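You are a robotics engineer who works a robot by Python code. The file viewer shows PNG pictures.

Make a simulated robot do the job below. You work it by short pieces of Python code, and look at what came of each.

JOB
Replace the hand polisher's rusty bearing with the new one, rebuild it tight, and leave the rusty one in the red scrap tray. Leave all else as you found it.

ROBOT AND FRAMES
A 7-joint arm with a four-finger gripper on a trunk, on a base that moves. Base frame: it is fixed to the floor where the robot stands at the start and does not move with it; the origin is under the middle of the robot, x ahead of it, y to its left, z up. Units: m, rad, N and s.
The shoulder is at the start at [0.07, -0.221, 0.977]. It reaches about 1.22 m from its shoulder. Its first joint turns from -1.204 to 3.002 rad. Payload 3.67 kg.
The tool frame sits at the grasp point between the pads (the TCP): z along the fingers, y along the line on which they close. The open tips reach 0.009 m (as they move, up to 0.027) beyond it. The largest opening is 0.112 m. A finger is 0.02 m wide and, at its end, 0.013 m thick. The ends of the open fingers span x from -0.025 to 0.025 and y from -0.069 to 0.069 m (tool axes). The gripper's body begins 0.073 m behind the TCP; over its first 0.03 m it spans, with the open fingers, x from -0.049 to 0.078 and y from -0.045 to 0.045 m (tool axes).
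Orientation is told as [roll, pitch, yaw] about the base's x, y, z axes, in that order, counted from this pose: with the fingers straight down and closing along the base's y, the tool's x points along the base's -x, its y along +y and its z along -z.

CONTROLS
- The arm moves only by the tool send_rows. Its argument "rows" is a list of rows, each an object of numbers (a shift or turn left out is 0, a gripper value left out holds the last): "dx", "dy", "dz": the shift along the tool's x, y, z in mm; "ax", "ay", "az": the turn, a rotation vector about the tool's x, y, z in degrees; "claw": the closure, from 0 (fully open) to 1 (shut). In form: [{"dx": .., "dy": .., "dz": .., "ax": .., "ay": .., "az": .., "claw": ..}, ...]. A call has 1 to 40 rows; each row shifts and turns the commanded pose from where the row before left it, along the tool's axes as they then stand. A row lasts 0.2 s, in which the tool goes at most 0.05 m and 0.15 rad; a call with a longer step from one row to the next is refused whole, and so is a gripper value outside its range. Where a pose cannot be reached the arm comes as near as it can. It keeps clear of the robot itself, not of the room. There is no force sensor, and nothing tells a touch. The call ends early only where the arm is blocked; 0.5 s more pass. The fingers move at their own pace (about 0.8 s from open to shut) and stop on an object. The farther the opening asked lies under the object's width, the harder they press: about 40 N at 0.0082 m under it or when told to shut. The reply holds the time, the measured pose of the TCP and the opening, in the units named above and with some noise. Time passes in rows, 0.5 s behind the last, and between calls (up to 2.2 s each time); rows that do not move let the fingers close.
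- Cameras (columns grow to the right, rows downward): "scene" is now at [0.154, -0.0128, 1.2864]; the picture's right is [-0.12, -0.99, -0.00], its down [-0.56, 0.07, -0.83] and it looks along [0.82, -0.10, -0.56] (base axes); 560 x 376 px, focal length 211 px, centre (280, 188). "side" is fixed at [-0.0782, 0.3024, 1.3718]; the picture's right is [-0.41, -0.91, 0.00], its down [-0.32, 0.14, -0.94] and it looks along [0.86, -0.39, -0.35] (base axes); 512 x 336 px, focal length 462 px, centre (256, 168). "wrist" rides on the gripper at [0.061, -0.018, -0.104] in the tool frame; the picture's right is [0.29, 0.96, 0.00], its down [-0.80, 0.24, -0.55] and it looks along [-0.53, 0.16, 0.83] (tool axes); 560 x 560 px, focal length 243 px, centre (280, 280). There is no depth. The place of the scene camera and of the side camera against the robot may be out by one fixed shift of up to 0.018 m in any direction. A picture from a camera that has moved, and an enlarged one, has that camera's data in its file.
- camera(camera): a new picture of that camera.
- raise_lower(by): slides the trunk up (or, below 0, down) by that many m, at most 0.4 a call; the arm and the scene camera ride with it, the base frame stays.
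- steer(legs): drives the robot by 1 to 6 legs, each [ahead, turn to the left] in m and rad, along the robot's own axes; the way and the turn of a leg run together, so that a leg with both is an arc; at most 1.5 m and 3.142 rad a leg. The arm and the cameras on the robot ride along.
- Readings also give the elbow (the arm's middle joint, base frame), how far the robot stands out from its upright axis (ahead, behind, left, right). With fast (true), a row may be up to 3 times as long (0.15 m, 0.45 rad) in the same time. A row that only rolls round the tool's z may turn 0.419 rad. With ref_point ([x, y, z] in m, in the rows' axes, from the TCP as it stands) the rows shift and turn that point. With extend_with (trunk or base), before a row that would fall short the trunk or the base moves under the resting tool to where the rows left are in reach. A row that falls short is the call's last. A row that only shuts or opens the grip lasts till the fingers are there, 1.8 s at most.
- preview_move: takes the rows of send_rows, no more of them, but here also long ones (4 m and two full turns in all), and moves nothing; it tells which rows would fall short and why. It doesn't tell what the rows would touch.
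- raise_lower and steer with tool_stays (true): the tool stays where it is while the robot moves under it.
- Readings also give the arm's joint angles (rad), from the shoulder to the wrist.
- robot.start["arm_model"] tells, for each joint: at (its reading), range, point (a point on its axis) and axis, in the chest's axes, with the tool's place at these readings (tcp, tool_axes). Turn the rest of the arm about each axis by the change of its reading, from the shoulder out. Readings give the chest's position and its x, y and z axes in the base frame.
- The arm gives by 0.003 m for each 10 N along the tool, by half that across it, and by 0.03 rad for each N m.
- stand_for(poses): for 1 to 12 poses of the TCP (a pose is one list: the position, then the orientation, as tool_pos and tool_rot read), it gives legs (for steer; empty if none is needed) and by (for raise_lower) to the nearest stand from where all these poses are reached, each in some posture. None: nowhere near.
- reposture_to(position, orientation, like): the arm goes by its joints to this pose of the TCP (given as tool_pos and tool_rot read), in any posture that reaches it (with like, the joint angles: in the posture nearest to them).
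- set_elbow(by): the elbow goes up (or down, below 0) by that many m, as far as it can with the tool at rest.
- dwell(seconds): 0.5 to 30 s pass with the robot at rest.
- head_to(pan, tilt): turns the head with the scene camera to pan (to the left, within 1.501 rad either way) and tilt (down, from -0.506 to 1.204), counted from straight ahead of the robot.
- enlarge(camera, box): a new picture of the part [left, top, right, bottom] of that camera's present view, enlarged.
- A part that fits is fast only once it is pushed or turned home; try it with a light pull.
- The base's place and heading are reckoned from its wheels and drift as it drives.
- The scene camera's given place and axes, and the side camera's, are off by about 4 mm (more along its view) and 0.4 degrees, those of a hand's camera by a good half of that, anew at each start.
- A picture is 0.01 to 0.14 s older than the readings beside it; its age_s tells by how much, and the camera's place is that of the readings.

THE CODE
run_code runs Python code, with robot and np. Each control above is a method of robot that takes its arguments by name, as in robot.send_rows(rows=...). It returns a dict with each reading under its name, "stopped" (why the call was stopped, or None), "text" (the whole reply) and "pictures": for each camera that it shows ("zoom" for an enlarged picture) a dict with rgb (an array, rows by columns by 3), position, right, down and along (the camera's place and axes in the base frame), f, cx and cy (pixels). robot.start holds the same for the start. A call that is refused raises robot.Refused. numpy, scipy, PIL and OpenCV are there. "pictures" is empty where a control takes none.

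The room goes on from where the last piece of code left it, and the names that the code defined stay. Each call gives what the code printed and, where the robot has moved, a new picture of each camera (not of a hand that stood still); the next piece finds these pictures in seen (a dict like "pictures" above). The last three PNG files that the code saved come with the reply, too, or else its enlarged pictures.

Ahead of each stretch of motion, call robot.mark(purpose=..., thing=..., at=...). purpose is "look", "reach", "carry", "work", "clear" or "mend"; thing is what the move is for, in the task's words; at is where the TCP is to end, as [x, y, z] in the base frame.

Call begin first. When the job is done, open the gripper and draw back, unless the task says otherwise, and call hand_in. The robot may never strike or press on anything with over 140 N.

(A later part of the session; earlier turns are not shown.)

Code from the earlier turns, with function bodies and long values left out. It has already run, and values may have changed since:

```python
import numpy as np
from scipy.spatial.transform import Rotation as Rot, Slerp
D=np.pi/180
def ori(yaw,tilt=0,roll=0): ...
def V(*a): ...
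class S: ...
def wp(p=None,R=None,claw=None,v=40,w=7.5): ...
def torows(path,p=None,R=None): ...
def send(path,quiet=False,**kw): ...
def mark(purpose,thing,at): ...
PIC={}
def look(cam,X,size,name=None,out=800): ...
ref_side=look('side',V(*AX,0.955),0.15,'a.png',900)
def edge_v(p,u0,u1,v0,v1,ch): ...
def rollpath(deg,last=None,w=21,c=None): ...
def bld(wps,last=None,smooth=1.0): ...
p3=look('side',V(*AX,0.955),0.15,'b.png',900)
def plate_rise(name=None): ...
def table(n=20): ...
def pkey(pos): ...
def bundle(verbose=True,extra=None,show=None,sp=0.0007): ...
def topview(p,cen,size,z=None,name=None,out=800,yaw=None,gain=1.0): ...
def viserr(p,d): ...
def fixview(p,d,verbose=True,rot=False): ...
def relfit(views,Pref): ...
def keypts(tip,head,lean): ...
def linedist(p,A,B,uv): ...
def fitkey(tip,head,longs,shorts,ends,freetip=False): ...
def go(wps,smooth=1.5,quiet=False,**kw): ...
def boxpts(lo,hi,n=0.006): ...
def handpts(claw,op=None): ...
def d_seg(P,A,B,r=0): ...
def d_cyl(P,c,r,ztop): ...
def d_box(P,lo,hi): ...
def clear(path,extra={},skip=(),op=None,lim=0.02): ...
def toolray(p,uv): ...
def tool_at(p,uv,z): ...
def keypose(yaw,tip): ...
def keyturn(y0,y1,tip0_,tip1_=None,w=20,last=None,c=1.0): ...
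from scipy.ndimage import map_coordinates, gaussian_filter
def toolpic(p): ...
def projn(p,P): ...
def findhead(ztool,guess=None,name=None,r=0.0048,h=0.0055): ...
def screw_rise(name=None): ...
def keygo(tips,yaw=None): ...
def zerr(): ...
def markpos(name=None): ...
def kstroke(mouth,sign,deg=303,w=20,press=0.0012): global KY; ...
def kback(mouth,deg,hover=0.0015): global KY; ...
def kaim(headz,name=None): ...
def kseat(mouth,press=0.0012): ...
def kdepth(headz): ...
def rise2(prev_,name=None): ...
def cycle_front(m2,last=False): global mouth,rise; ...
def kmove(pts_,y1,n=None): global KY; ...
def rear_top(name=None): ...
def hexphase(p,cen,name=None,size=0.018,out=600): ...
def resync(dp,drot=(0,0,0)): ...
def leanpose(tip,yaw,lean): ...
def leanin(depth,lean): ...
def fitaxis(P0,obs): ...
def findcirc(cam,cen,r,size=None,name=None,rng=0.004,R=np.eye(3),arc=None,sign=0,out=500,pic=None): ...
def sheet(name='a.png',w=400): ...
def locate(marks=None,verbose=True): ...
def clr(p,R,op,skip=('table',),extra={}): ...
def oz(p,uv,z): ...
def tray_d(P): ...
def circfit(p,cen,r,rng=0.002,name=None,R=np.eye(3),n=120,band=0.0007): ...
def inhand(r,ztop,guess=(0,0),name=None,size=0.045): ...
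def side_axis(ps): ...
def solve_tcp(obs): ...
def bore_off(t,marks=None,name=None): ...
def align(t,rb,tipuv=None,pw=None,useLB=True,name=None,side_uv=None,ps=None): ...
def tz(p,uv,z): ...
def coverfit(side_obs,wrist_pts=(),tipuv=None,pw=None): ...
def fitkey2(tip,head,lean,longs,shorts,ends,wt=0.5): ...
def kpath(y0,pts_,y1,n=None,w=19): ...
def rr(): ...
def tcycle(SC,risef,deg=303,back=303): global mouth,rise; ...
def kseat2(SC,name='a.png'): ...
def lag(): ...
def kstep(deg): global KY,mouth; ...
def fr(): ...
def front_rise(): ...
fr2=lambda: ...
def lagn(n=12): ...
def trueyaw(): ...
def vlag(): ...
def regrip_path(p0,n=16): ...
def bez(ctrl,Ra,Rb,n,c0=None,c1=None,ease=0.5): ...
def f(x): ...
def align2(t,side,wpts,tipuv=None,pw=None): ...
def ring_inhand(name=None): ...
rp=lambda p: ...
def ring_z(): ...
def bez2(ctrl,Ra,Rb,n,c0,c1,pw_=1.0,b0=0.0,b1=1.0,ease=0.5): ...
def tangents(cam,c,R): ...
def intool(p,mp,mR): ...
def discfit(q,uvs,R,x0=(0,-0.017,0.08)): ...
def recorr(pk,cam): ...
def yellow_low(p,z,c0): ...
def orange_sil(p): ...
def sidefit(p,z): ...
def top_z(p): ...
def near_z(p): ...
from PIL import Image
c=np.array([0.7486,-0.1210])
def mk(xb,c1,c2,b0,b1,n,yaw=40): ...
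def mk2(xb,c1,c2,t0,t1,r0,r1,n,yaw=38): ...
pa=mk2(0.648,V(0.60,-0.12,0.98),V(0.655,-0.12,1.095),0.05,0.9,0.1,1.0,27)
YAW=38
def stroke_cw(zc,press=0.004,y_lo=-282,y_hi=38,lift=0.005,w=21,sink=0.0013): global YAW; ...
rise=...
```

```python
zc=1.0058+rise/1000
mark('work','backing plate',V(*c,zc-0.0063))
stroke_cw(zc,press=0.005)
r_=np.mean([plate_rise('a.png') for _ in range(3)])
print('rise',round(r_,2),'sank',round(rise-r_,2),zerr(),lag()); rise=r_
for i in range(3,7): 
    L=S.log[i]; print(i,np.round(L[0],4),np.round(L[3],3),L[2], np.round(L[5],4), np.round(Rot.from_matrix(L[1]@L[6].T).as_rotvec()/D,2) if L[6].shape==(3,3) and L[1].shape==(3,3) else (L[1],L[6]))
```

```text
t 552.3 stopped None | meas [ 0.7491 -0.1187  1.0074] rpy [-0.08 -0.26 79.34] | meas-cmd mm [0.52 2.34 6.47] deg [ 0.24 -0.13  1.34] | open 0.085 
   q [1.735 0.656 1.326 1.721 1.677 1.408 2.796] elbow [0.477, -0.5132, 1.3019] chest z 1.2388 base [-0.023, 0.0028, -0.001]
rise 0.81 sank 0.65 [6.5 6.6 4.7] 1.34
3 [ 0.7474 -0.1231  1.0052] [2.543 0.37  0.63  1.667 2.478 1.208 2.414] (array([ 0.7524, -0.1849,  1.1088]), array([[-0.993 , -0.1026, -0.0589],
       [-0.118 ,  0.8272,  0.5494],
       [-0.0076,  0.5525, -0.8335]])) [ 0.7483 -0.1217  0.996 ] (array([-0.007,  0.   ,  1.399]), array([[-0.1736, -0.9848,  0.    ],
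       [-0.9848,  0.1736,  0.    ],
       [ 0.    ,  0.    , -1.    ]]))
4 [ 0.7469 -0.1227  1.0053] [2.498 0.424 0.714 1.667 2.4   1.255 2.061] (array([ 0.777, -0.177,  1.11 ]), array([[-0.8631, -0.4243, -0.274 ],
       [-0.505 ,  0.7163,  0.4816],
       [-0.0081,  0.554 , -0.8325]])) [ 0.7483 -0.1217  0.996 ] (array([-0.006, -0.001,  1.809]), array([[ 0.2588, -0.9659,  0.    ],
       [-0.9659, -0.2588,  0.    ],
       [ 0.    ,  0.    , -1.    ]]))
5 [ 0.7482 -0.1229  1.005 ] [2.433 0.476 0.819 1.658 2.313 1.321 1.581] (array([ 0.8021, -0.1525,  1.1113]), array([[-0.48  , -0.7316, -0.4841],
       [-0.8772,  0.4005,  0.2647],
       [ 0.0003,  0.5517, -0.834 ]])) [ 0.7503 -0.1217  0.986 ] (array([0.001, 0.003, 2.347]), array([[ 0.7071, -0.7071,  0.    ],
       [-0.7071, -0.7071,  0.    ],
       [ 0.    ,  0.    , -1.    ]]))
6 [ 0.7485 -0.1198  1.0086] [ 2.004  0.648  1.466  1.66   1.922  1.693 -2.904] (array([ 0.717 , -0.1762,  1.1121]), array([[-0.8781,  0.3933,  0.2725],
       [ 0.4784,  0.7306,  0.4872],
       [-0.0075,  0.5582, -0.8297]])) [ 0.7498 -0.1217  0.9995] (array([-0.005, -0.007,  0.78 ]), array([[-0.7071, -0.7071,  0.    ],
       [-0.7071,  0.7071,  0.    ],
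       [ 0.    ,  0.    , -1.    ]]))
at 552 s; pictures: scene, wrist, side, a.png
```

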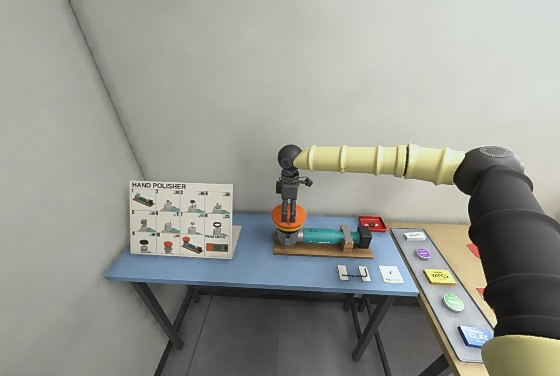

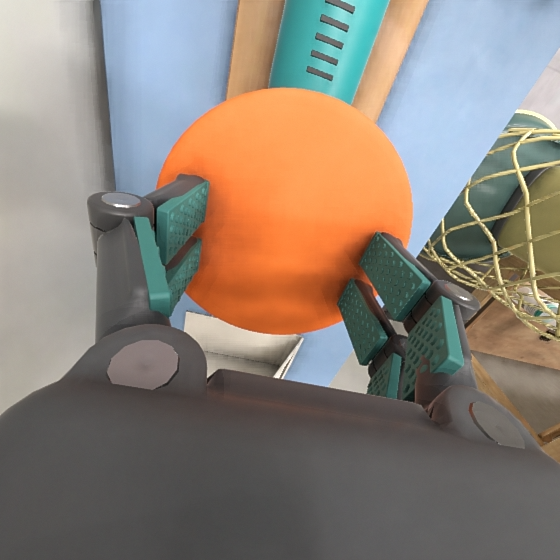

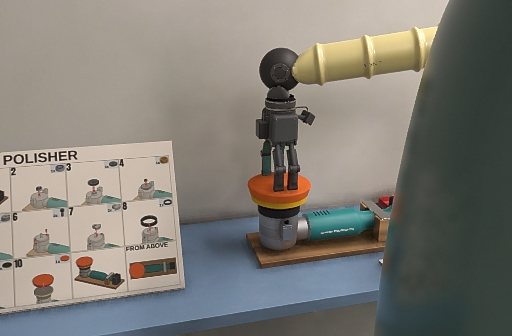

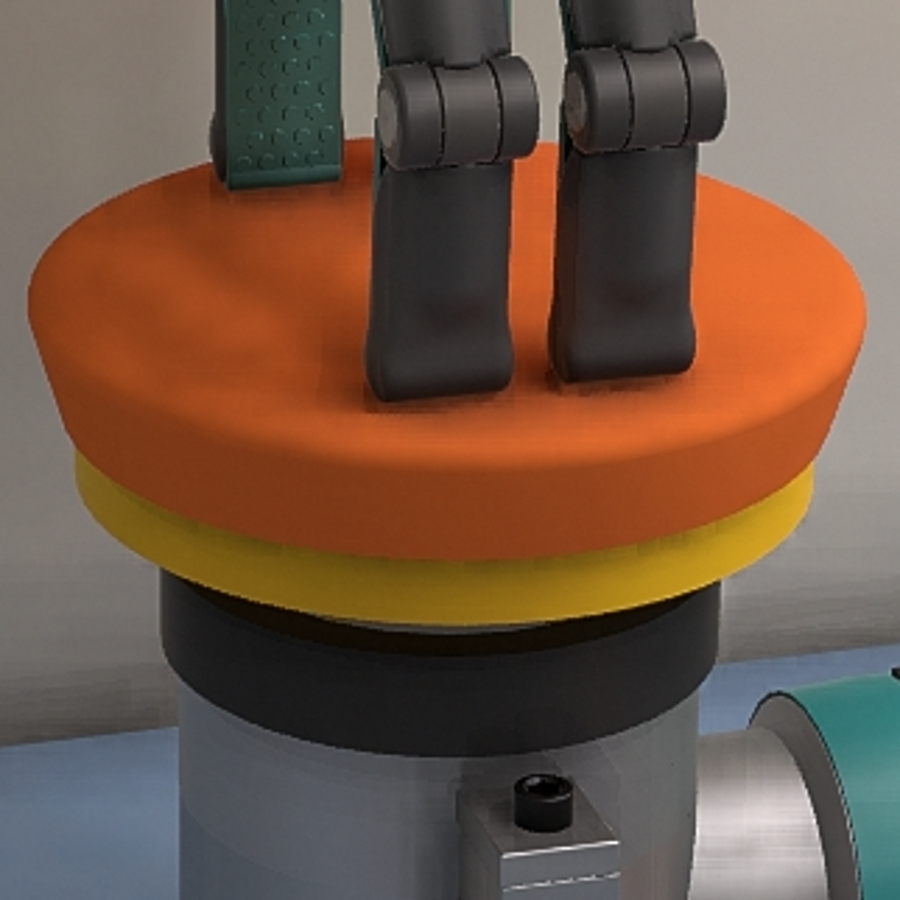

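```python
print(list(PIC.keys()))
for k,v in list(globals().items()):
    if isinstance(v,dict) and 'rgb' in v and 'f' in v:
        print(k,np.asarray(v['rgb']).shape,np.round(v['position'],3),round(v['f'],1),round(v['cx'],1),round(v['cy'],1))
for k,v in PIC.items():
    if isinstance(v,dict) and 'rgb' in v: print('PIC',k,np.asarray(v['rgb']).shape,np.round(v['position'],3),round(v['f'],1),round(v['cx'],1),round(v['cy'],1))
```

```text
['w1', 'w1a', 'w1b', 's_sheet', 'w2', 'plate_on', 'plate_on_side', 'plate_laid_w', 'ring_on', 'cw_on', 'cw_lifted', 'cw_laid', 'key_grasp', 'cover_on', 'cover_on_raw', 'sp_held', 'sp_laid', 'gear_on', 'gear_on_side', 'tray_scene', 'new_scene', 'gear_laid', 'rusty_on', 'ring_pressed']
p (500, 500, 3) [ 0.541 -0.425  0.967] 1199.2 206.9 460.1
a (600, 600, 3) [ 0.574 -0.064  0.972] 1383.2 1062.9 786.7
W0 (560, 560, 3) [0.413 0.236 1.238] 242.8 280.0 280.0
w3 (560, 560, 3) [ 0.759 -0.181  1.118] 242.8 280.0 280.0
ref_side (900, 900, 3) [-0.083  0.311  1.362] 6124.5 143.6 89.4
p2 (800, 800, 3) [-0.082  0.31   1.362] 19447.3 -892.4 -1741.1
p3 (900, 900, 3) [-0.083  0.311  1.362] 6124.5 143.6 89.4
e2 (800, 800, 3) [ 0.128 -0.008  1.472] 2627.6 840.3 -440.6
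wv (700, 700, 3) [ 0.805 -0.114  1.093] 1578.8 329.9 562.1
sv (700, 700, 3) [-0.082  0.31   1.362] 6489.7 27.7 -96.5
side_on (1000, 1000, 3) [-0.083  0.311  1.362] 5076.6 245.5 245.5
wv2 (1000, 1000, 3) [ 0.572 -0.062  0.98 ] 879.4 655.8 769.9
sv2 (800, 800, 3) [-0.082  0.31   1.362] 5892.9 3.0 28.6
wa (1000, 1000, 3) [0.62  0.099 1.216] 2587.1 -85.3 692.7
wb (1000, 1000, 3) [0.62  0.099 1.216] 4051.0 1082.6 -416.5
e1 (800, 800, 3) [-0.083  0.311  1.362] 3535.1 659.0 -623.4
hs (900, 900, 3) [-0.082  0.31   1.362] 7124.2 100.0 -198.2
hc (900, 900, 3) [ 0.13  -0.008  1.538] 6005.8 208.5 -634.8
pk (1000, 1000, 3) [-0.083  0.311  1.362] 5076.6 245.5 245.5
cv (800, 800, 3) [ 0.129 -0.008  1.54 ] 13145.6 -165.3 -2581.3
s0 (600, 600, 3) [-0.082  0.31   1.362] 19565.9 -1000.2 -1946.3
s1 (600, 600, 3) [-0.082  0.31   1.362] 19565.9 -1000.2 -1946.3
pw (560, 560, 3) [ 0.57  -0.059  0.964] 242.8 280.0 280.0
sB0 (600, 600, 3) [-0.082  0.31   1.362] 21681.1 -436.2 -1156.2
s_f (400, 400, 3) [-0.082  0.31   1.362] 13043.9 -666.8 -1297.6
s3 (600, 600, 3) [-0.082  0.31   1.362] 19636.6 -1001.2 -1901.9
wfull (800, 800, 3) [ 0.719 -0.129  1.118] 1338.4 397.8 513.7
wf (800, 800, 3) [ 0.719 -0.131  1.118] 1338.4 397.8 513.7
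sv3 (800, 800, 3) [-0.082  0.31   1.362] 5892.9 3.0 28.6
sF (700, 700, 3) [-0.082  0.31   1.362] 17172.5 -788.0 -1587.5
cF (700, 700, 3) [ 0.13  -0.008  1.538] 14243.3 -205.4 -2891.8
wF (700, 700, 3) [ 0.616 -0.219  1.036] 2167.8 2482.4 270.4
sF2 (400, 400, 3) [-0.082  0.31   1.362] 9812.8 -450.3 -907.2
p_sp (800, 800, 3) [ 0.719 -0.057  0.944] 1537.8 381.0 602.6
pb (800, 800, 3) [ 0.129 -0.008  1.536] 4522.6 -1976.1 -1390.8
ps (800, 800, 3) [-0.082  0.31   1.362] 4494.5 174.7 213.8
pn (800, 800, 3) [ 0.541 -0.425  0.967] 2555.4 365.0 857.9
pr (1000, 1000, 3) [-0.082  0.31   1.362] 5076.6 245.5 245.5
pB (500, 500, 3) [ 0.807 -0.113  1.086] 3524.6 -153.0 2503.9
ps_press (800, 800, 3) [-0.082  0.31   1.362] 11818.8 -178.1 -827.0
pf (800, 800, 3) [0.829 0.02  0.949] 3407.1 734.5 -477.1
pall (800, 800, 3) [0.829 0.02  0.949] 814.6 388.3 415.2
pb_ (800, 800, 3) [ 0.807 -0.112  1.023] 2751.9 -193.3 2056.9
pS (500, 500, 3) [ 0.807 -0.112  1.023] 1806.8 185.5 -27.9
pa_ (800, 800, 3) [-0.082  0.31   1.362] 5504.5 130.3 -123.4
pf_ (800, 800, 3) [ 0.807 -0.112  1.023] 4672.7 786.3 -859.1
pks (800, 800, 3) [-0.082  0.31   1.362] 5805.1 -686.6 -716.7
pkc (800, 800, 3) [ 0.129 -0.008  1.537] 4796.9 -347.4 -1327.5
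pkw (800, 800, 3) [ 0.598 -0.152  1.012] 1184.0 355.1 672.1
pks2 (800, 800, 3) [-0.082  0.31   1.362] 6096.4 -691.3 -627.7
pkw2 (800, 800, 3) [ 0.599 -0.153  1.013] 1184.0 355.1 672.1
pw2 (800, 800, 3) [ 0.847 -0.145  1.112] 1184.0 355.1 672.1
pc (800, 800, 3) [ 0.13  -0.009  1.537] 3083.7 939.9 -802.0
pF (500, 500, 3) [ 0.688 -0.139  1.085] 2689.8 -256.0 1838.2
pc_ (800, 800, 3) [-0.082  0.31   1.362] 7453.7 32.6 -212.1
prw (1000, 1000, 3) [ 0.574 -0.062  0.958] 890.6 554.1 735.8
PIC w1 (560, 560, 3) [0.621 0.102 1.222] 242.8 280.0 280.0
PIC w1a (1000, 1000, 3) [0.621 0.102 1.222] 2587.1 -85.3 692.7
PIC w1b (1000, 1000, 3) [0.621 0.102 1.222] 4051.0 1082.6 -416.5
PIC s_sheet (1000, 1000, 3) [ 0.154 -0.013  1.286] 1509.0 1359.8 678.5
PIC w2 (560, 560, 3) [ 0.758 -0.184  1.124] 242.8 280.0 280.0
PIC plate_on (1000, 1000, 3) [ 0.574 -0.062  0.958] 890.6 554.1 735.8
PIC plate_on_side (1000, 1000, 3) [-0.083  0.311  1.362] 5076.6 245.5 245.5
PIC plate_laid_w (1000, 1000, 3) [0.432 0.108 0.829] 885.9 505.4 733.6
PIC ring_on (1000, 1000, 3) [ 0.689 -0.128  1.041] 714.1 491.7 556.4
PIC cw_on (800, 800, 3) [ 0.688 -0.139  1.056] 1033.3 300.7 492.2
PIC cw_lifted (800, 800, 3) [ 0.687 -0.137  1.095] 955.2 336.6 531.8
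PIC cw_laid (800, 800, 3) [ 0.533 -0.226  0.947] 889.8 397.4 507.5
PIC key_grasp (800, 800, 3) [ 0.54  -0.294  0.955] 1248.2 302.3 755.9
PIC cover_on (1000, 1000, 3) [ 0.808 -0.112  1.023] 701.1 491.3 539.0
PIC cover_on_raw (560, 560, 3) [ 0.812 -0.114  1.03 ] 242.8 280.0 280.0
PIC sp_held (800, 800, 3) [ 0.719 -0.057  0.944] 1537.8 381.0 602.6
PIC sp_laid (800, 800, 3) [ 0.719 -0.059  0.945] 1537.8 382.5 602.6
PIC gear_on (800, 800, 3) [ 0.807 -0.113  1.043] 1240.3 389.8 599.3
PIC gear_on_side (800, 800, 3) [-0.082  0.31   1.362] 7506.0 30.0 -314.1
PIC tray_scene (800, 800, 3) [ 0.129 -0.008  1.536] 4024.2 -1373.1 -245.9
PIC new_scene (800, 800, 3) [ 0.129 -0.008  1.536] 4522.6 -1976.1 -1390.8
PIC gear_laid (800, 800, 3) [0.828 0.021 0.978] 1007.0 375.9 512.7
PIC rusty_on (800, 800, 3) [ 0.807 -0.112  1.032] 1847.6 374.9 682.4
PIC ring_pressed (800, 800, 3) [-0.082  0.31   1.362] 6292.8 89.1 -58.6
at 552 s; pictures: none, as the robot has not moved
```

```python
pnow=look('side',V(0.7483,-0.1217,0.955),0.15,None,900)
print(pnow['f'],pnow['cx'],pnow['cy'],ref_side['f'],ref_side['cx'],ref_side['cy'],p3['cx'],p3['cy'])
A=np.asarray(ref_side['rgb']).astype(np.uint8);B=np.asarray(pnow['rgb']).astype(np.uint8);C=np.asarray(p3['rgb']).astype(np.uint8)
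Image.fromarray(np.hstack([A[:,300:600],B[:,300:600],C[:,300:600]])).save('cmp.png')
for q in (ref_side,pnow,p3):
    im=np.asarray(q['rgb']).astype(float)[480:660,440:520].mean(1)
    yel=(im[:,1]-im[:,2]); i=np.where((yel>60)&(im[:,1]>0.62*im[:,0]))[0].max()+480
    print(round(edge_v(q,440,520,i-8,i+8,[1,1,-1]),2), round(edge_v(q,380,440,735,775,[1,1,1]),2))
```

```text
6105.465838509317 139.19254658385097 86.36645962732919 6124.485981308411 143.55140186915884 89.43925233644859 143.55140186915884 89.43925233644859
628.61 759.02
623.9 755.96
621.7 759.01
at 552 s; pictures: cmp.png
```

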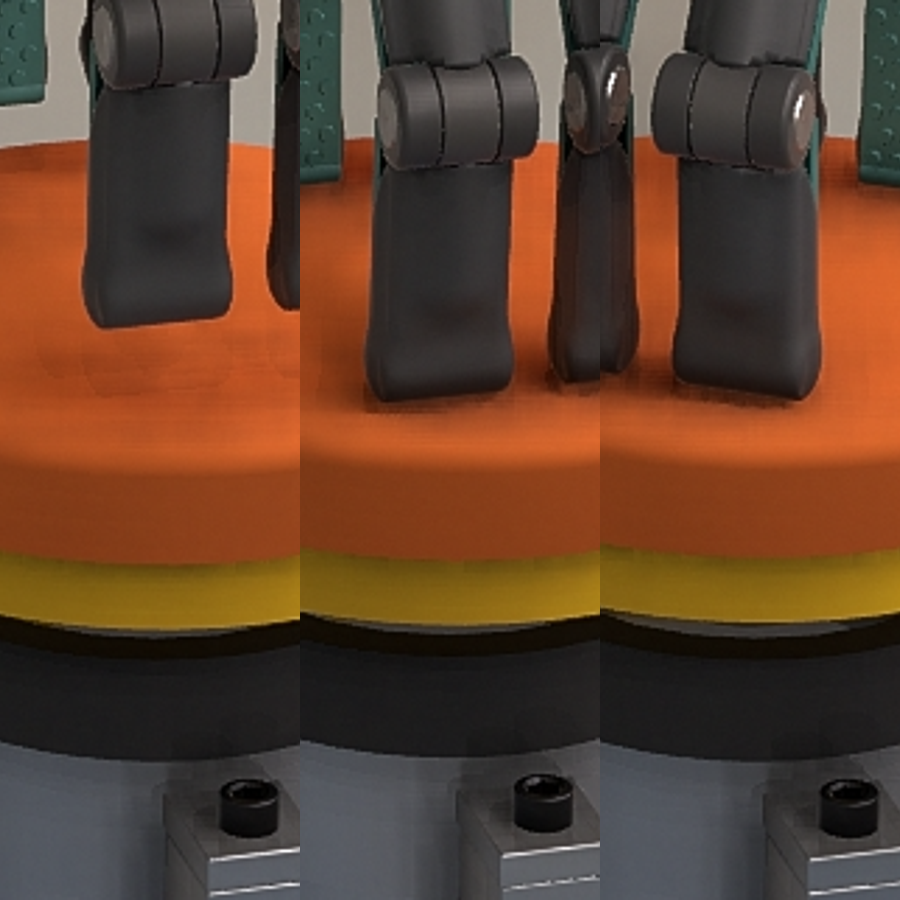

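```python
zc=1.0066
print(S.p)
mark('work','backing plate',V(*c,zc-0.020))
pa=bld([wp(V(*c,zc+0.004),v=10)],smooth=0.5)
pa+=rollpath(130,pa[-1],w=23)
pa+=bld([wp(V(*c,zc-0.020),v=8)],pa[-1],smooth=0.5)
pa+=rollpath(-35,pa[-1],w=7)
send(pa); YAW=-282+130-35
def rise2():
    q=look('side',V(0.7483,-0.1217,0.955),0.15,'a.png',900)
    im=np.asarray(q['rgb']).astype(float)[480:660,440:520].mean(1)
    yel=(im[:,1]-im[:,2]); i=np.where((yel>60)&(im[:,1]>0.62*im[:,0]))[0].max()+480
    v=edge_v(q,440,520,i-8,i+8,[1,1,-1]); v=(v-q['cy'])*ref_side['f']/q['f']+ref_side['cy']
    return round((628.61-v)/5.75,2)
print('lag',lag(),'zerr',zerr(),'rise',rise2(),rise2())
```

```text
[ 0.7486 -0.121   1.001 ]
t 556.6 stopped None | meas [ 0.7514 -0.1229  1.0039] rpy [  1.09   0.47 174.76] | meas-cmd mm [ 2.82 -1.92 17.33] deg [-1.14 -0.35  1.76] | open 0.0886 
   q [1.698 0.653 1.367 1.707 1.642 1.445 1.131] elbow [0.4799, -0.5089, 1.2865] chest z 1.2402 base [-0.023, 0.0028, -0.001]
lag 1.76 zerr [17.3 19.  16. ] rise -0.09 -0.09
at 557 s; pictures: scene, wrist, side, a.png
```

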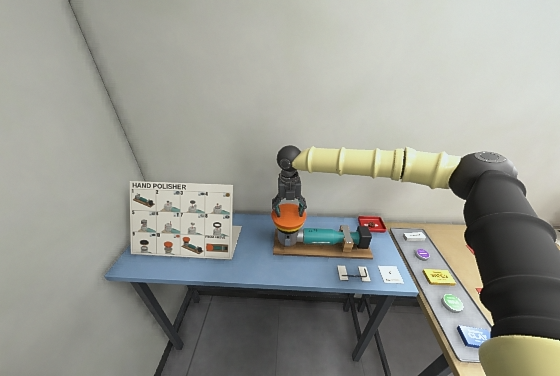

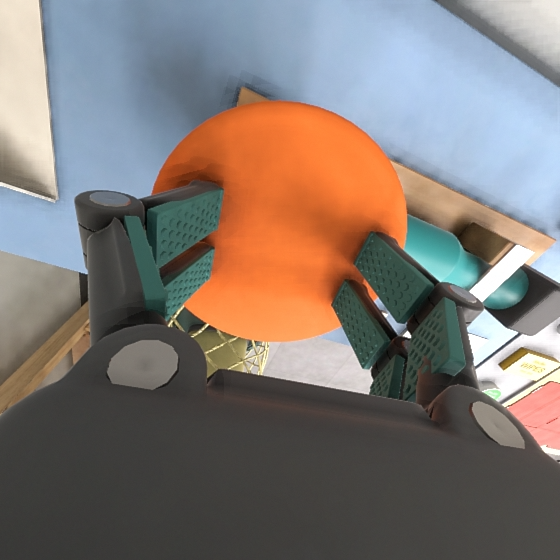

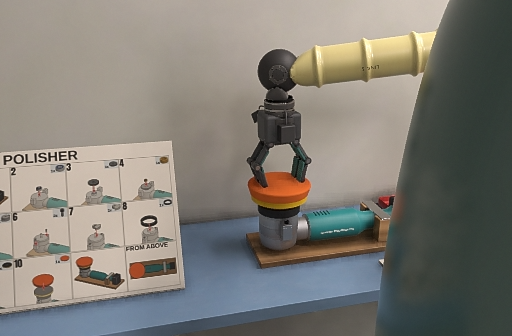

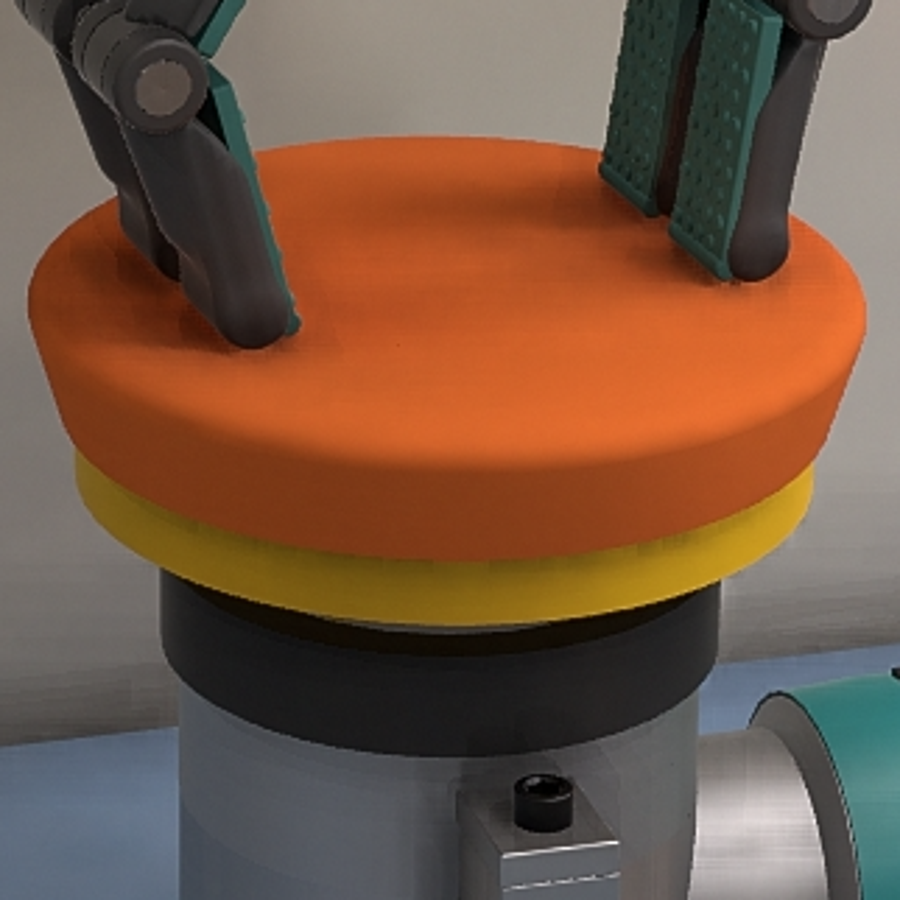

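```python
for k in range(2):
    send(rollpath(-30,w=7)); YAW-=30
    print('lag',lag(),'zerr',zerr(),'rise',rise2(),rise2())
```

```text
t 558.1 stopped None | meas [ 0.7477 -0.1201  1.0009] rpy [ -0.09   0.11 144.88] | meas-cmd mm [-0.91  0.85 14.34] deg [ 0.01 -0.14  1.88] | open 0.0898 
   q [1.702 0.661 1.36  1.717 1.655 1.426 1.651] elbow [0.4772, -0.5114, 1.2892] chest z 1.2385 base [-0.0231, 0.0028, -0.001]
lag 1.88 zerr [14.3 15.2 13.2] rise -0.06 -0.07
t 559.7 stopped None | meas [ 0.7493 -0.1194  0.995 ] rpy [ -0.59  -0.18 113.76] | meas-cmd mm [0.71 1.6  8.39] deg [ 0.4  -0.47  0.76] | open 0.0887 
   q [1.696 0.661 1.351 1.723 1.644 1.407 2.199] elbow [0.4795, -0.5134, 1.2884] chest z 1.2407 base [-0.023, 0.0028, -0.001]
lag 0.76 zerr [8.4 8.7 6.3] rise -0.01 -0.01
at 560 s; pictures: scene, wrist, side, a.png
```

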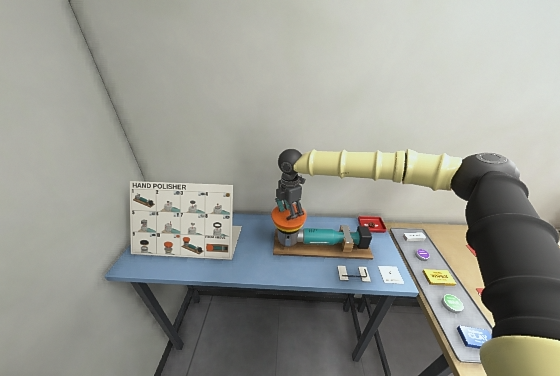

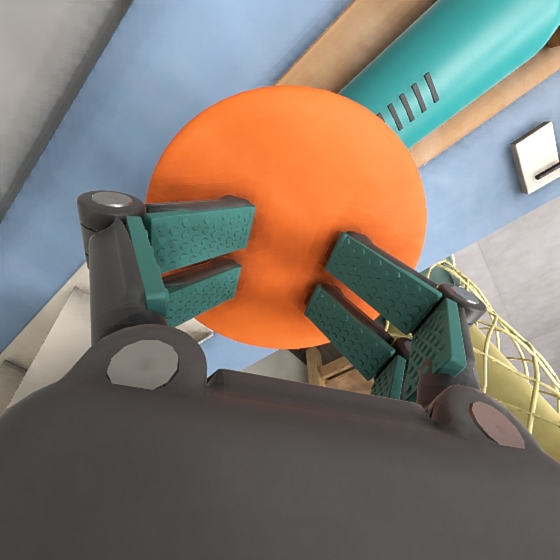

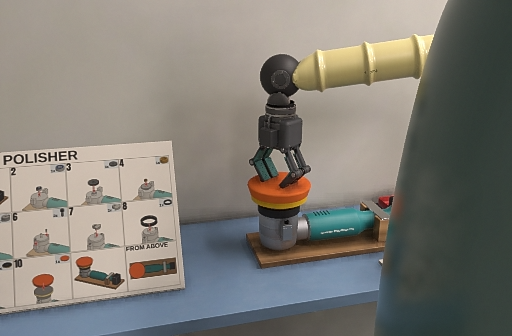

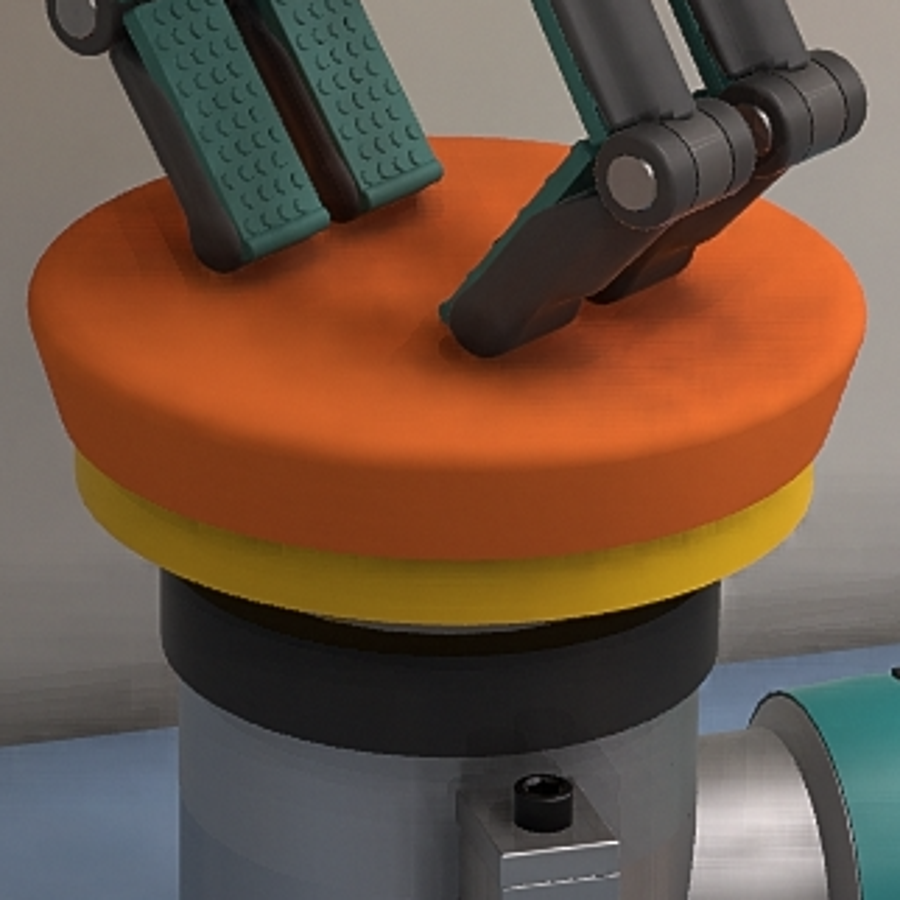

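```python
z=robot.enlarge(camera='wrist',box=[180,80,380,280])['pictures']['zoom']
im=np.asarray(z['rgb']).astype(float)
g=im.sum(2); hp=gaussian_filter(g,1.5)-gaussian_filter(g,12)
Image.fromarray(np.clip(128+hp*12,0,255).astype(np.uint8)).save('hp.png')
q=look('side',V(0.72,-0.105,0.962),0.09,None,900)
im=np.asarray(q['rgb']).astype(float); g=im.sum(2); hp=gaussian_filter(g,2)-gaussian_filter(g,(2,20))
Image.fromarray(np.clip(128+hp*14,0,255).astype(np.uint8)).save('hp2.png')
Image.fromarray(im.astype(np.uint8)).save('a.png')
```

```text
at 560 s; pictures: hp.png, hp2.png, a.png
```

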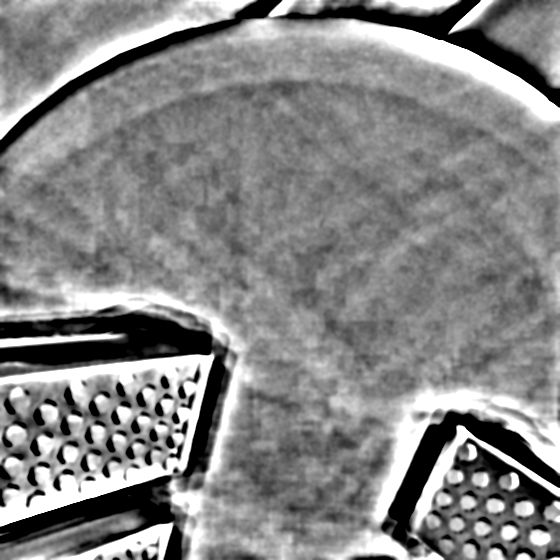

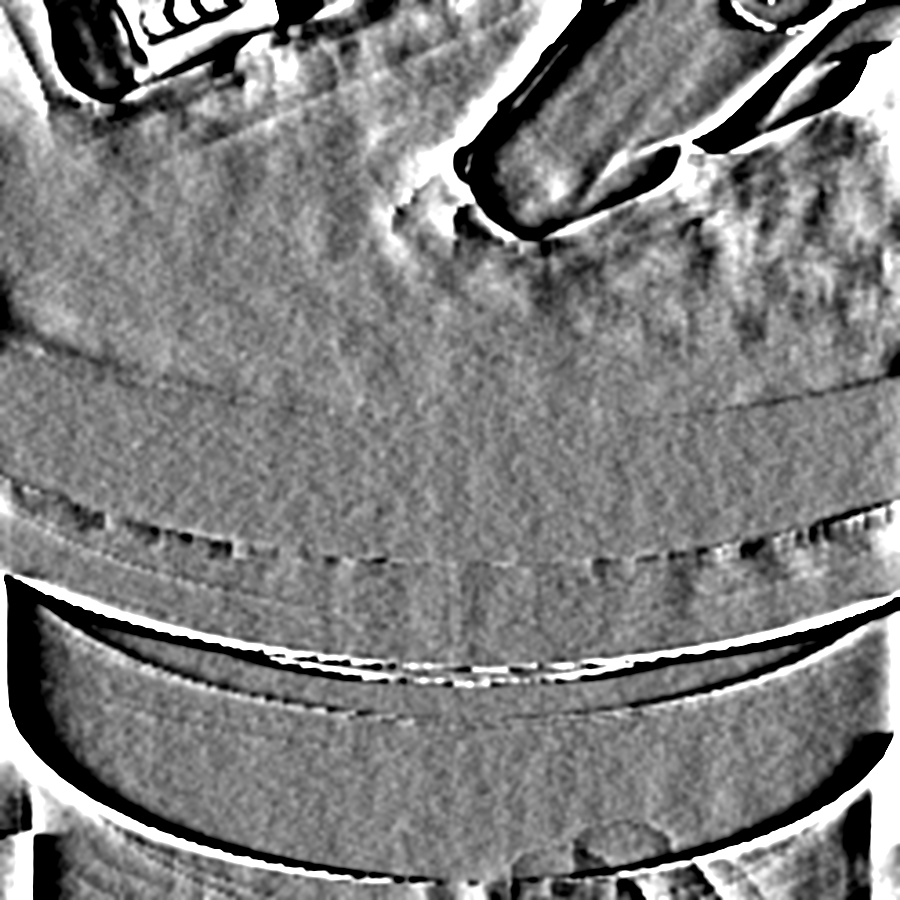

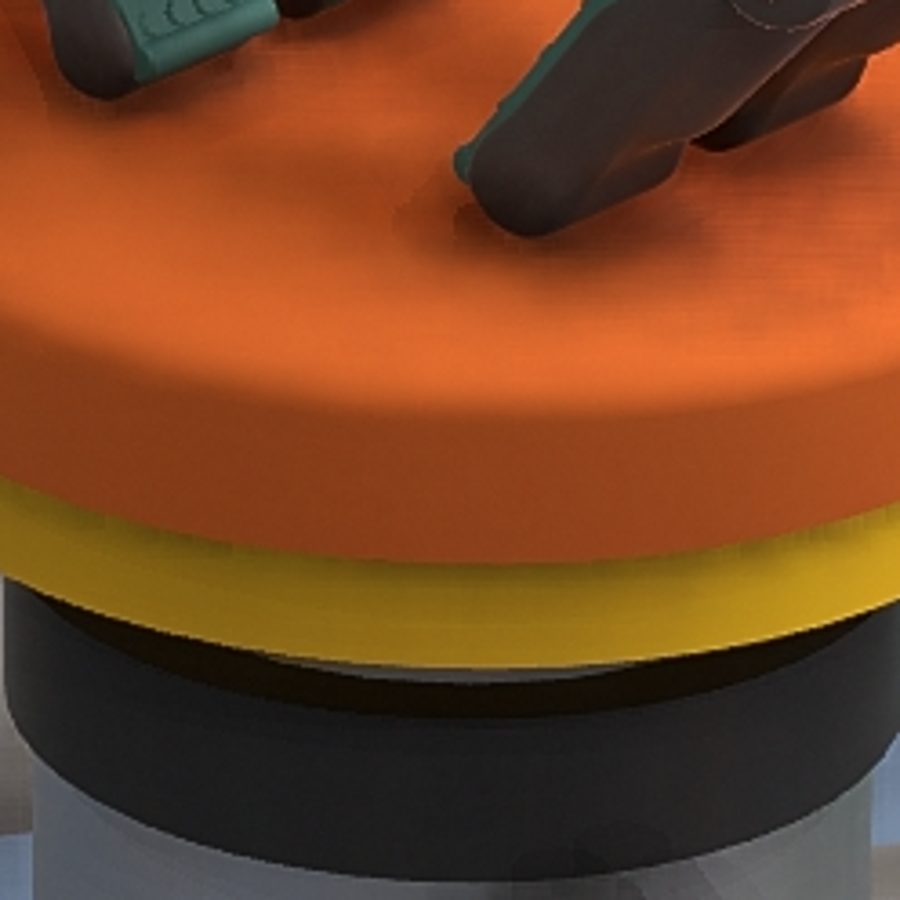

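```python
zc=1.0066
mark('work','backing plate',V(*c,zc-0.021))
pa=bld([wp(V(*c,zc+0.003),v=10)],smooth=0.5)
pa+=rollpath(15,pa[-1],w=15)
pa+=bld([wp(V(*c,zc-0.021),v=8)],pa[-1],smooth=0.5)
pa+=rollpath(-10,pa[-1],w=5)
send(pa); YAW+=5
print('lag',lag(),'zerr',zerr(),'rise',rise2())
```

```text
t 562.4 stopped None | meas [ 0.7495 -0.1207  1.0064] rpy [  0.04   0.29 120.87] | meas-cmd mm [ 0.92  0.29 20.78] deg [-0.27 -0.11  2.87] | open 0.0879 
   q [1.709 0.656 1.354 1.712 1.662 1.429 2.066] elbow [0.4796, -0.5125, 1.2925] chest z 1.2403 base [-0.023, 0.0028, -0.001]
lag 2.87 zerr [20.8 21.5 18. ] rise -0.09
at 562 s; pictures: scene, wrist, side, a.png
```

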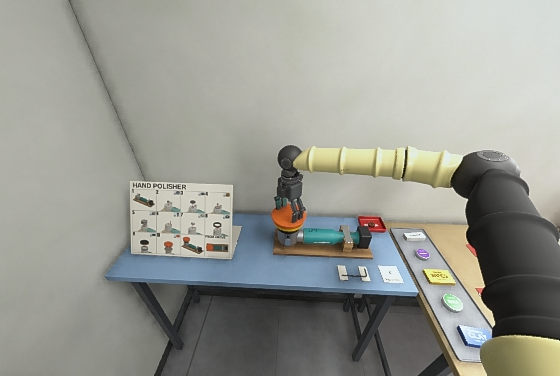

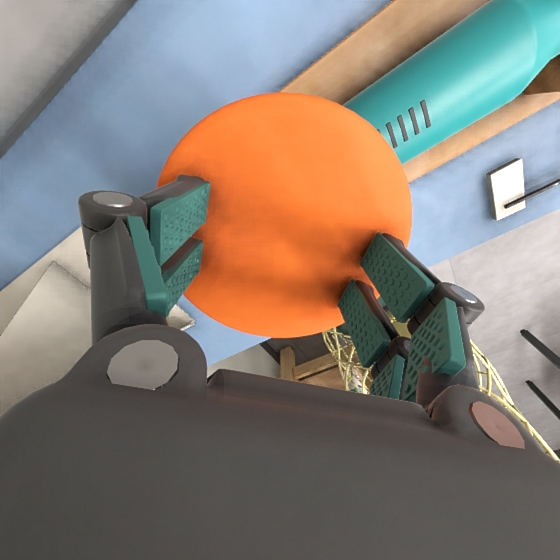

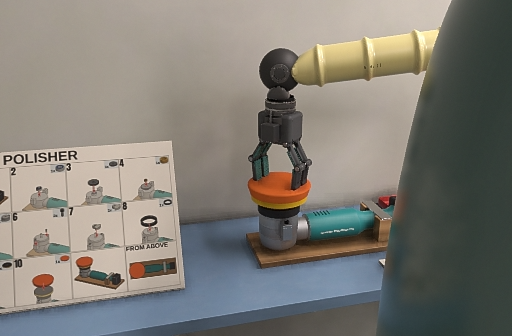

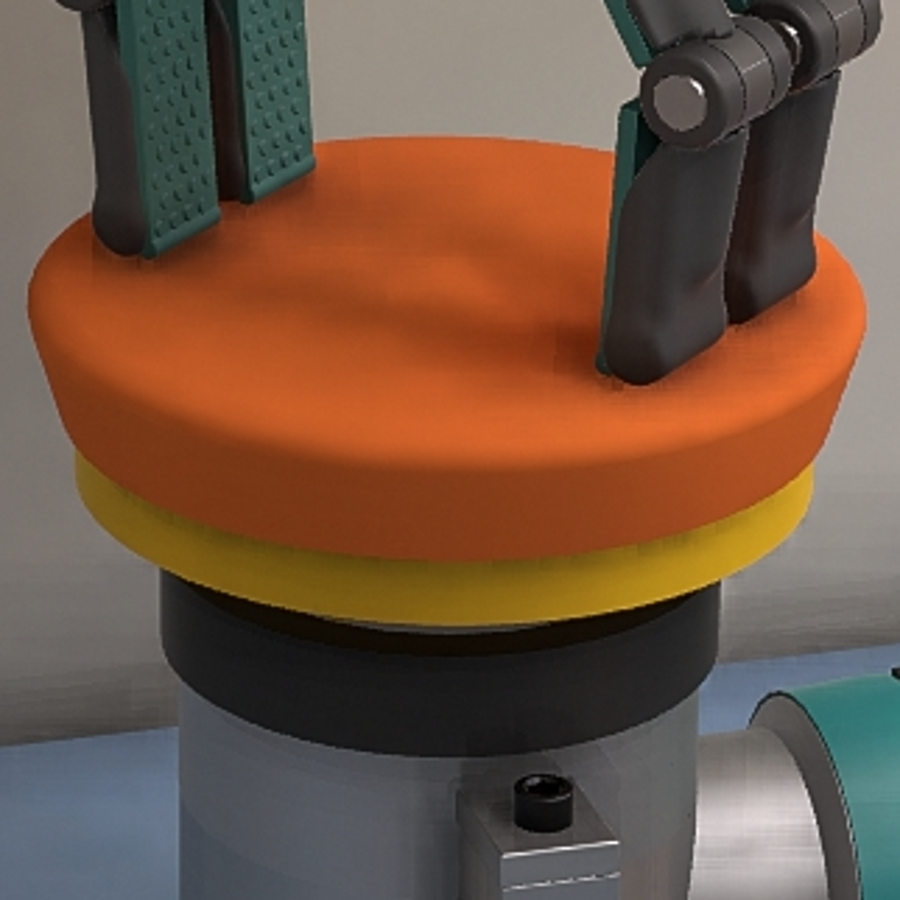

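```python
send(rollpath(-12,w=5)); YAW-=12
print('lag',lag(),'zerr',zerr(),'rise',rise2())
```

```text
t 563.4 stopped None | meas [ 0.7489 -0.1197  1.0054] rpy [ -0.12   0.   108.91] | meas-cmd mm [ 0.33  1.3  19.84] deg [ 0.03 -0.11  2.91] | open 0.0884 
   q [1.71  0.658 1.356 1.714 1.663 1.429 2.276] elbow [0.4776, -0.5099, 1.2906] chest z 1.2378 base [-0.023, 0.0028, -0.001]
lag 2.91 zerr [19.8 21.2 17.2] rise -0.08
at 563 s; pictures: scene, wrist, side, a.png
```

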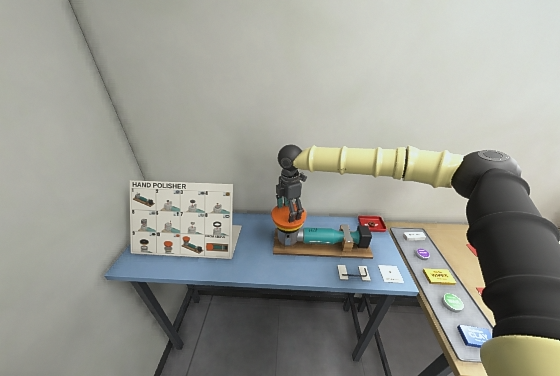

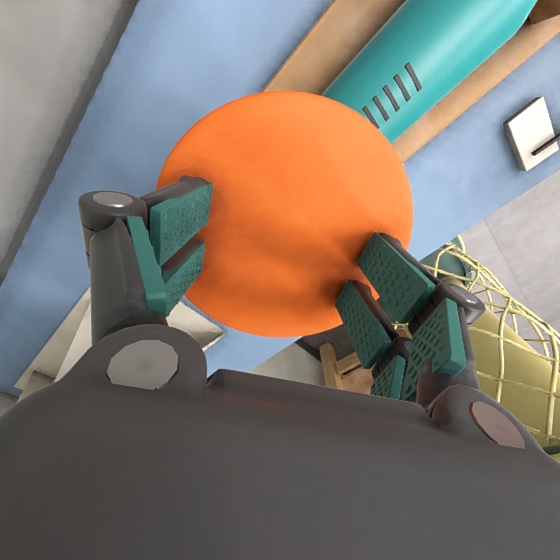

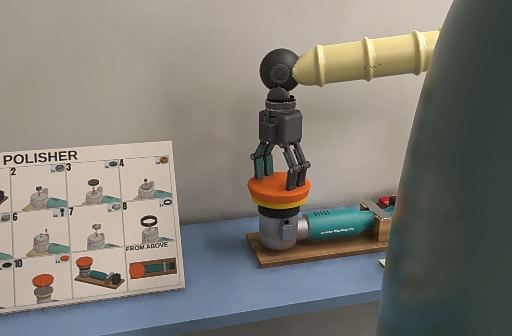

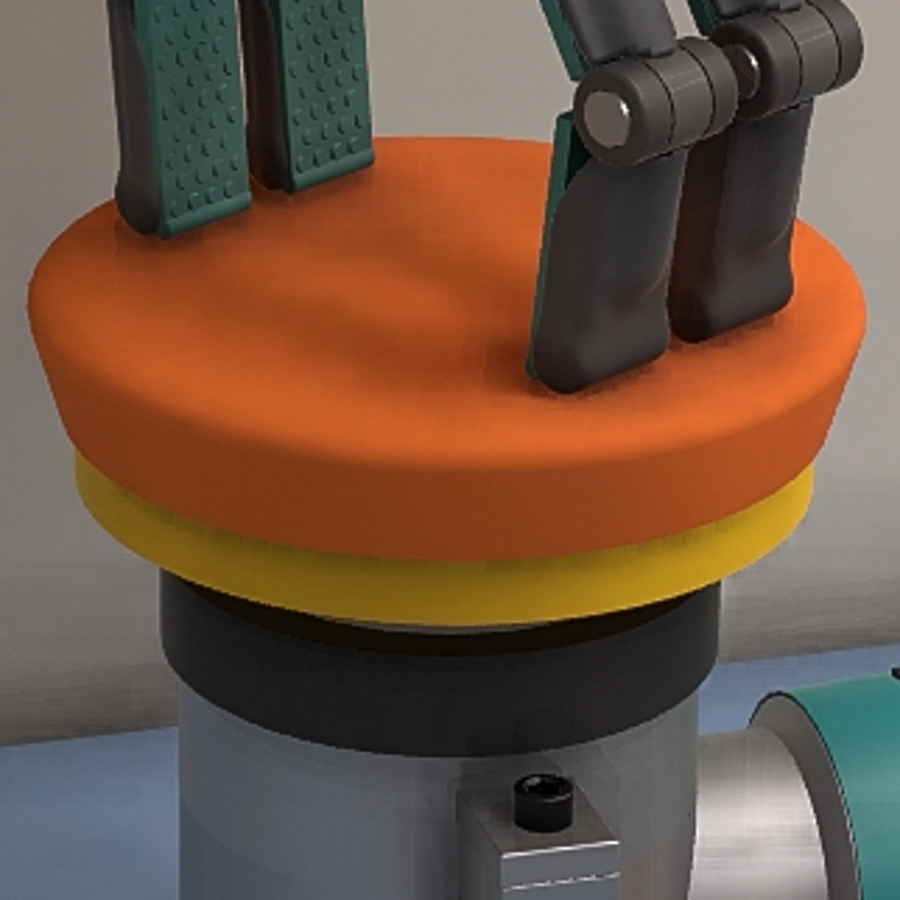

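```python
E=V(0.60,-0.12,1.16)
mark('clear','hand polisher',E)
pa=bld([wp(V(*c,1.014),v=12)],smooth=0.5)
pa=[(V(*c,z),S.R.copy(),0.24) for z in (0.990,0.999,1.010,1.022)]
pa+=bez2([V(*c,1.022),V(*c,1.09),V(0.68,-0.12,1.15),E],S.R,ori(-225,0,0),9,0.24,0.0,1.0,0.1,1.0,ease=0.4)
rows=torows(pa); print([round(np.linalg.norm([r.get(k,0) for k in('dx','dy','dz')]),1) for r in rows],max(np.linalg.norm([r.get(k,0) for k in('ax','ay','az')]) for r in rows))
t=robot.preview_move(rows=rows)['text']; print(t)
if 'every row' in t: send(pa)
```

```text
[np.float64(4.4), np.float64(9.0), np.float64(11.0), np.float64(12.0), np.float64(16.3), np.float64(20.9), np.float64(24.6), np.float64(27.5), np.float64(29.3), np.float64(29.5), np.float64(28.0), np.float64(24.6), np.float64(19.3)] 4.287456180460291
every row is in reach
t 566.4 stopped None | meas [ 0.6    -0.1193  1.157 ] rpy [ -0.3   -0.05 135.07] | meas-cmd mm [-0.02  0.71 -2.96] deg [ 0.25 -0.17  0.07] | open 0.1119 
   q [1.89  0.798 1.491 2.063 1.836 1.59  2.044] elbow [0.4185, -0.5692, 1.3586] chest z 1.2391 base [-0.023, 0.0028, -0.001]
at 566 s; pictures: scene, wrist, side
```

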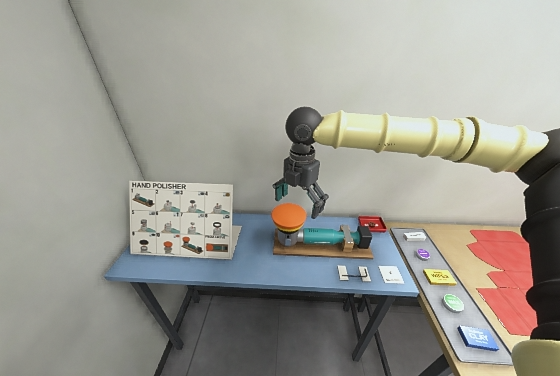

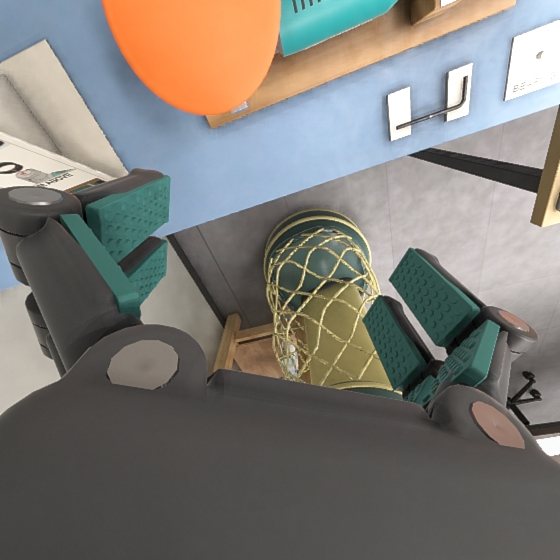

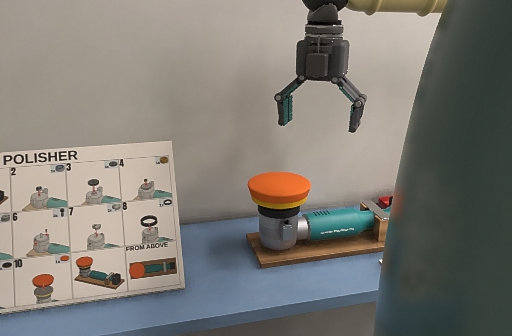

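```python
print('rise',rise2(),rise2())
z=robot.enlarge(camera='scene',box=[250,190,420,300])['pictures']['zoom']
Image.fromarray(np.asarray(z['rgb']).astype(np.uint8)).save('f1.png')
z=robot.enlarge(camera='scene',box=[350,205,395,240])['pictures']['zoom']
Image.fromarray(np.asarray(z['rgb']).astype(np.uint8)).save('f2.png')
s0_=np.asarray(robot.start['pictures']['side']['rgb']).astype(np.uint8); s1_=np.asarray(robot.camera(camera='side')['pictures']['side']['rgb']).astype(np.uint8)
c0_=np.asarray(robot.start['pictures']['scene']['rgb']).astype(np.uint8); c1_=np.asarray(robot.camera(camera='scene')['pictures']['scene']['rgb']).astype(np.uint8)
W=Image.new('RGB',(1120,712))
W.paste(Image.fromarray(s0_),(0,0));W.paste(Image.fromarray(s1_),(560,0));W.paste(Image.fromarray(c0_),(0,336));W.paste(Image.fromarray(c1_),(560,336)); W.save('f3.png')
```

```text
rise 0.03 0.03
at 566 s; pictures: f1.png, f2.png, f3.png
```

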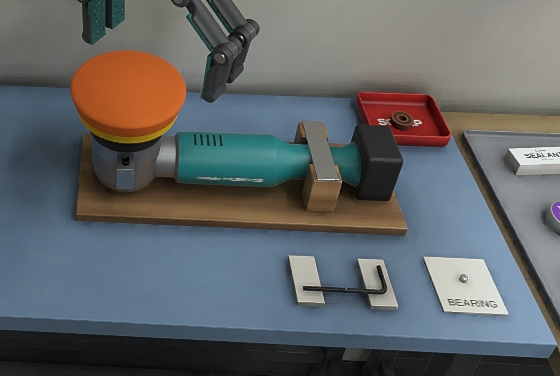

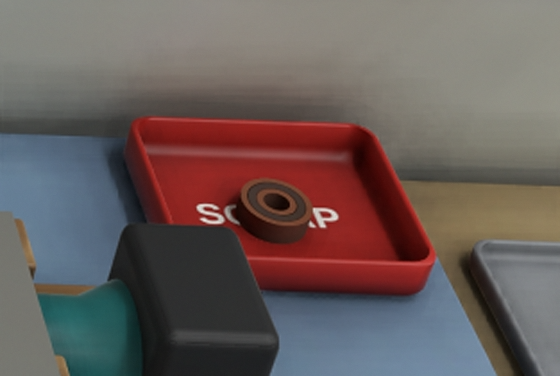

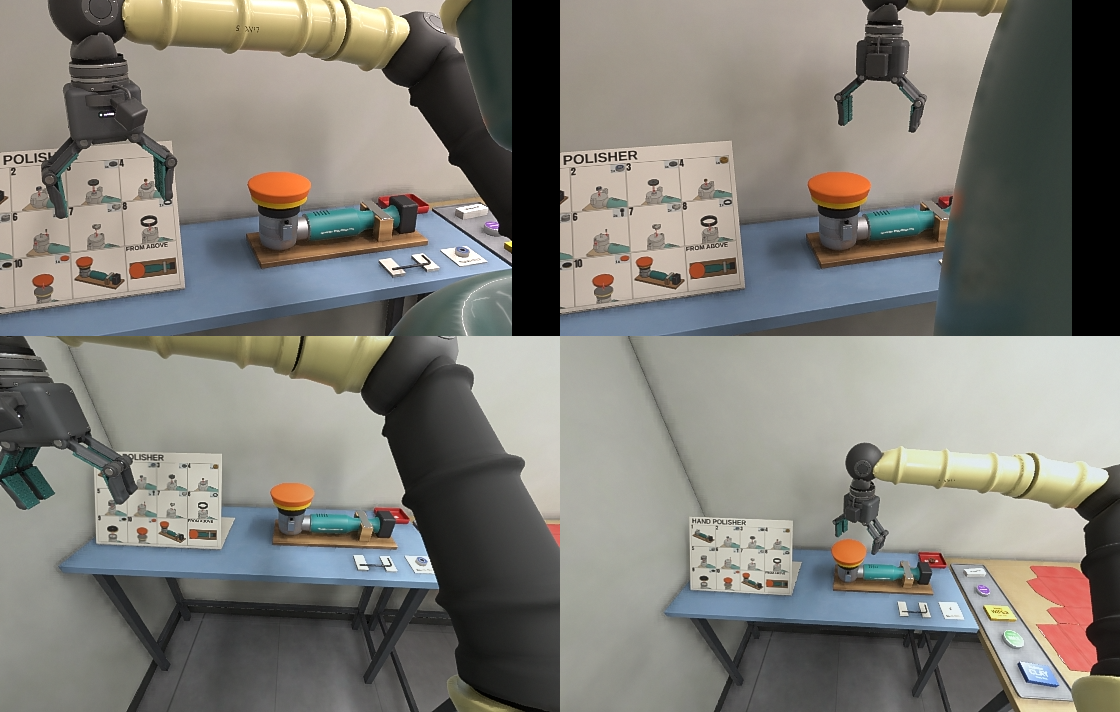

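Request:
hand_in()

```text
Handed in.
```

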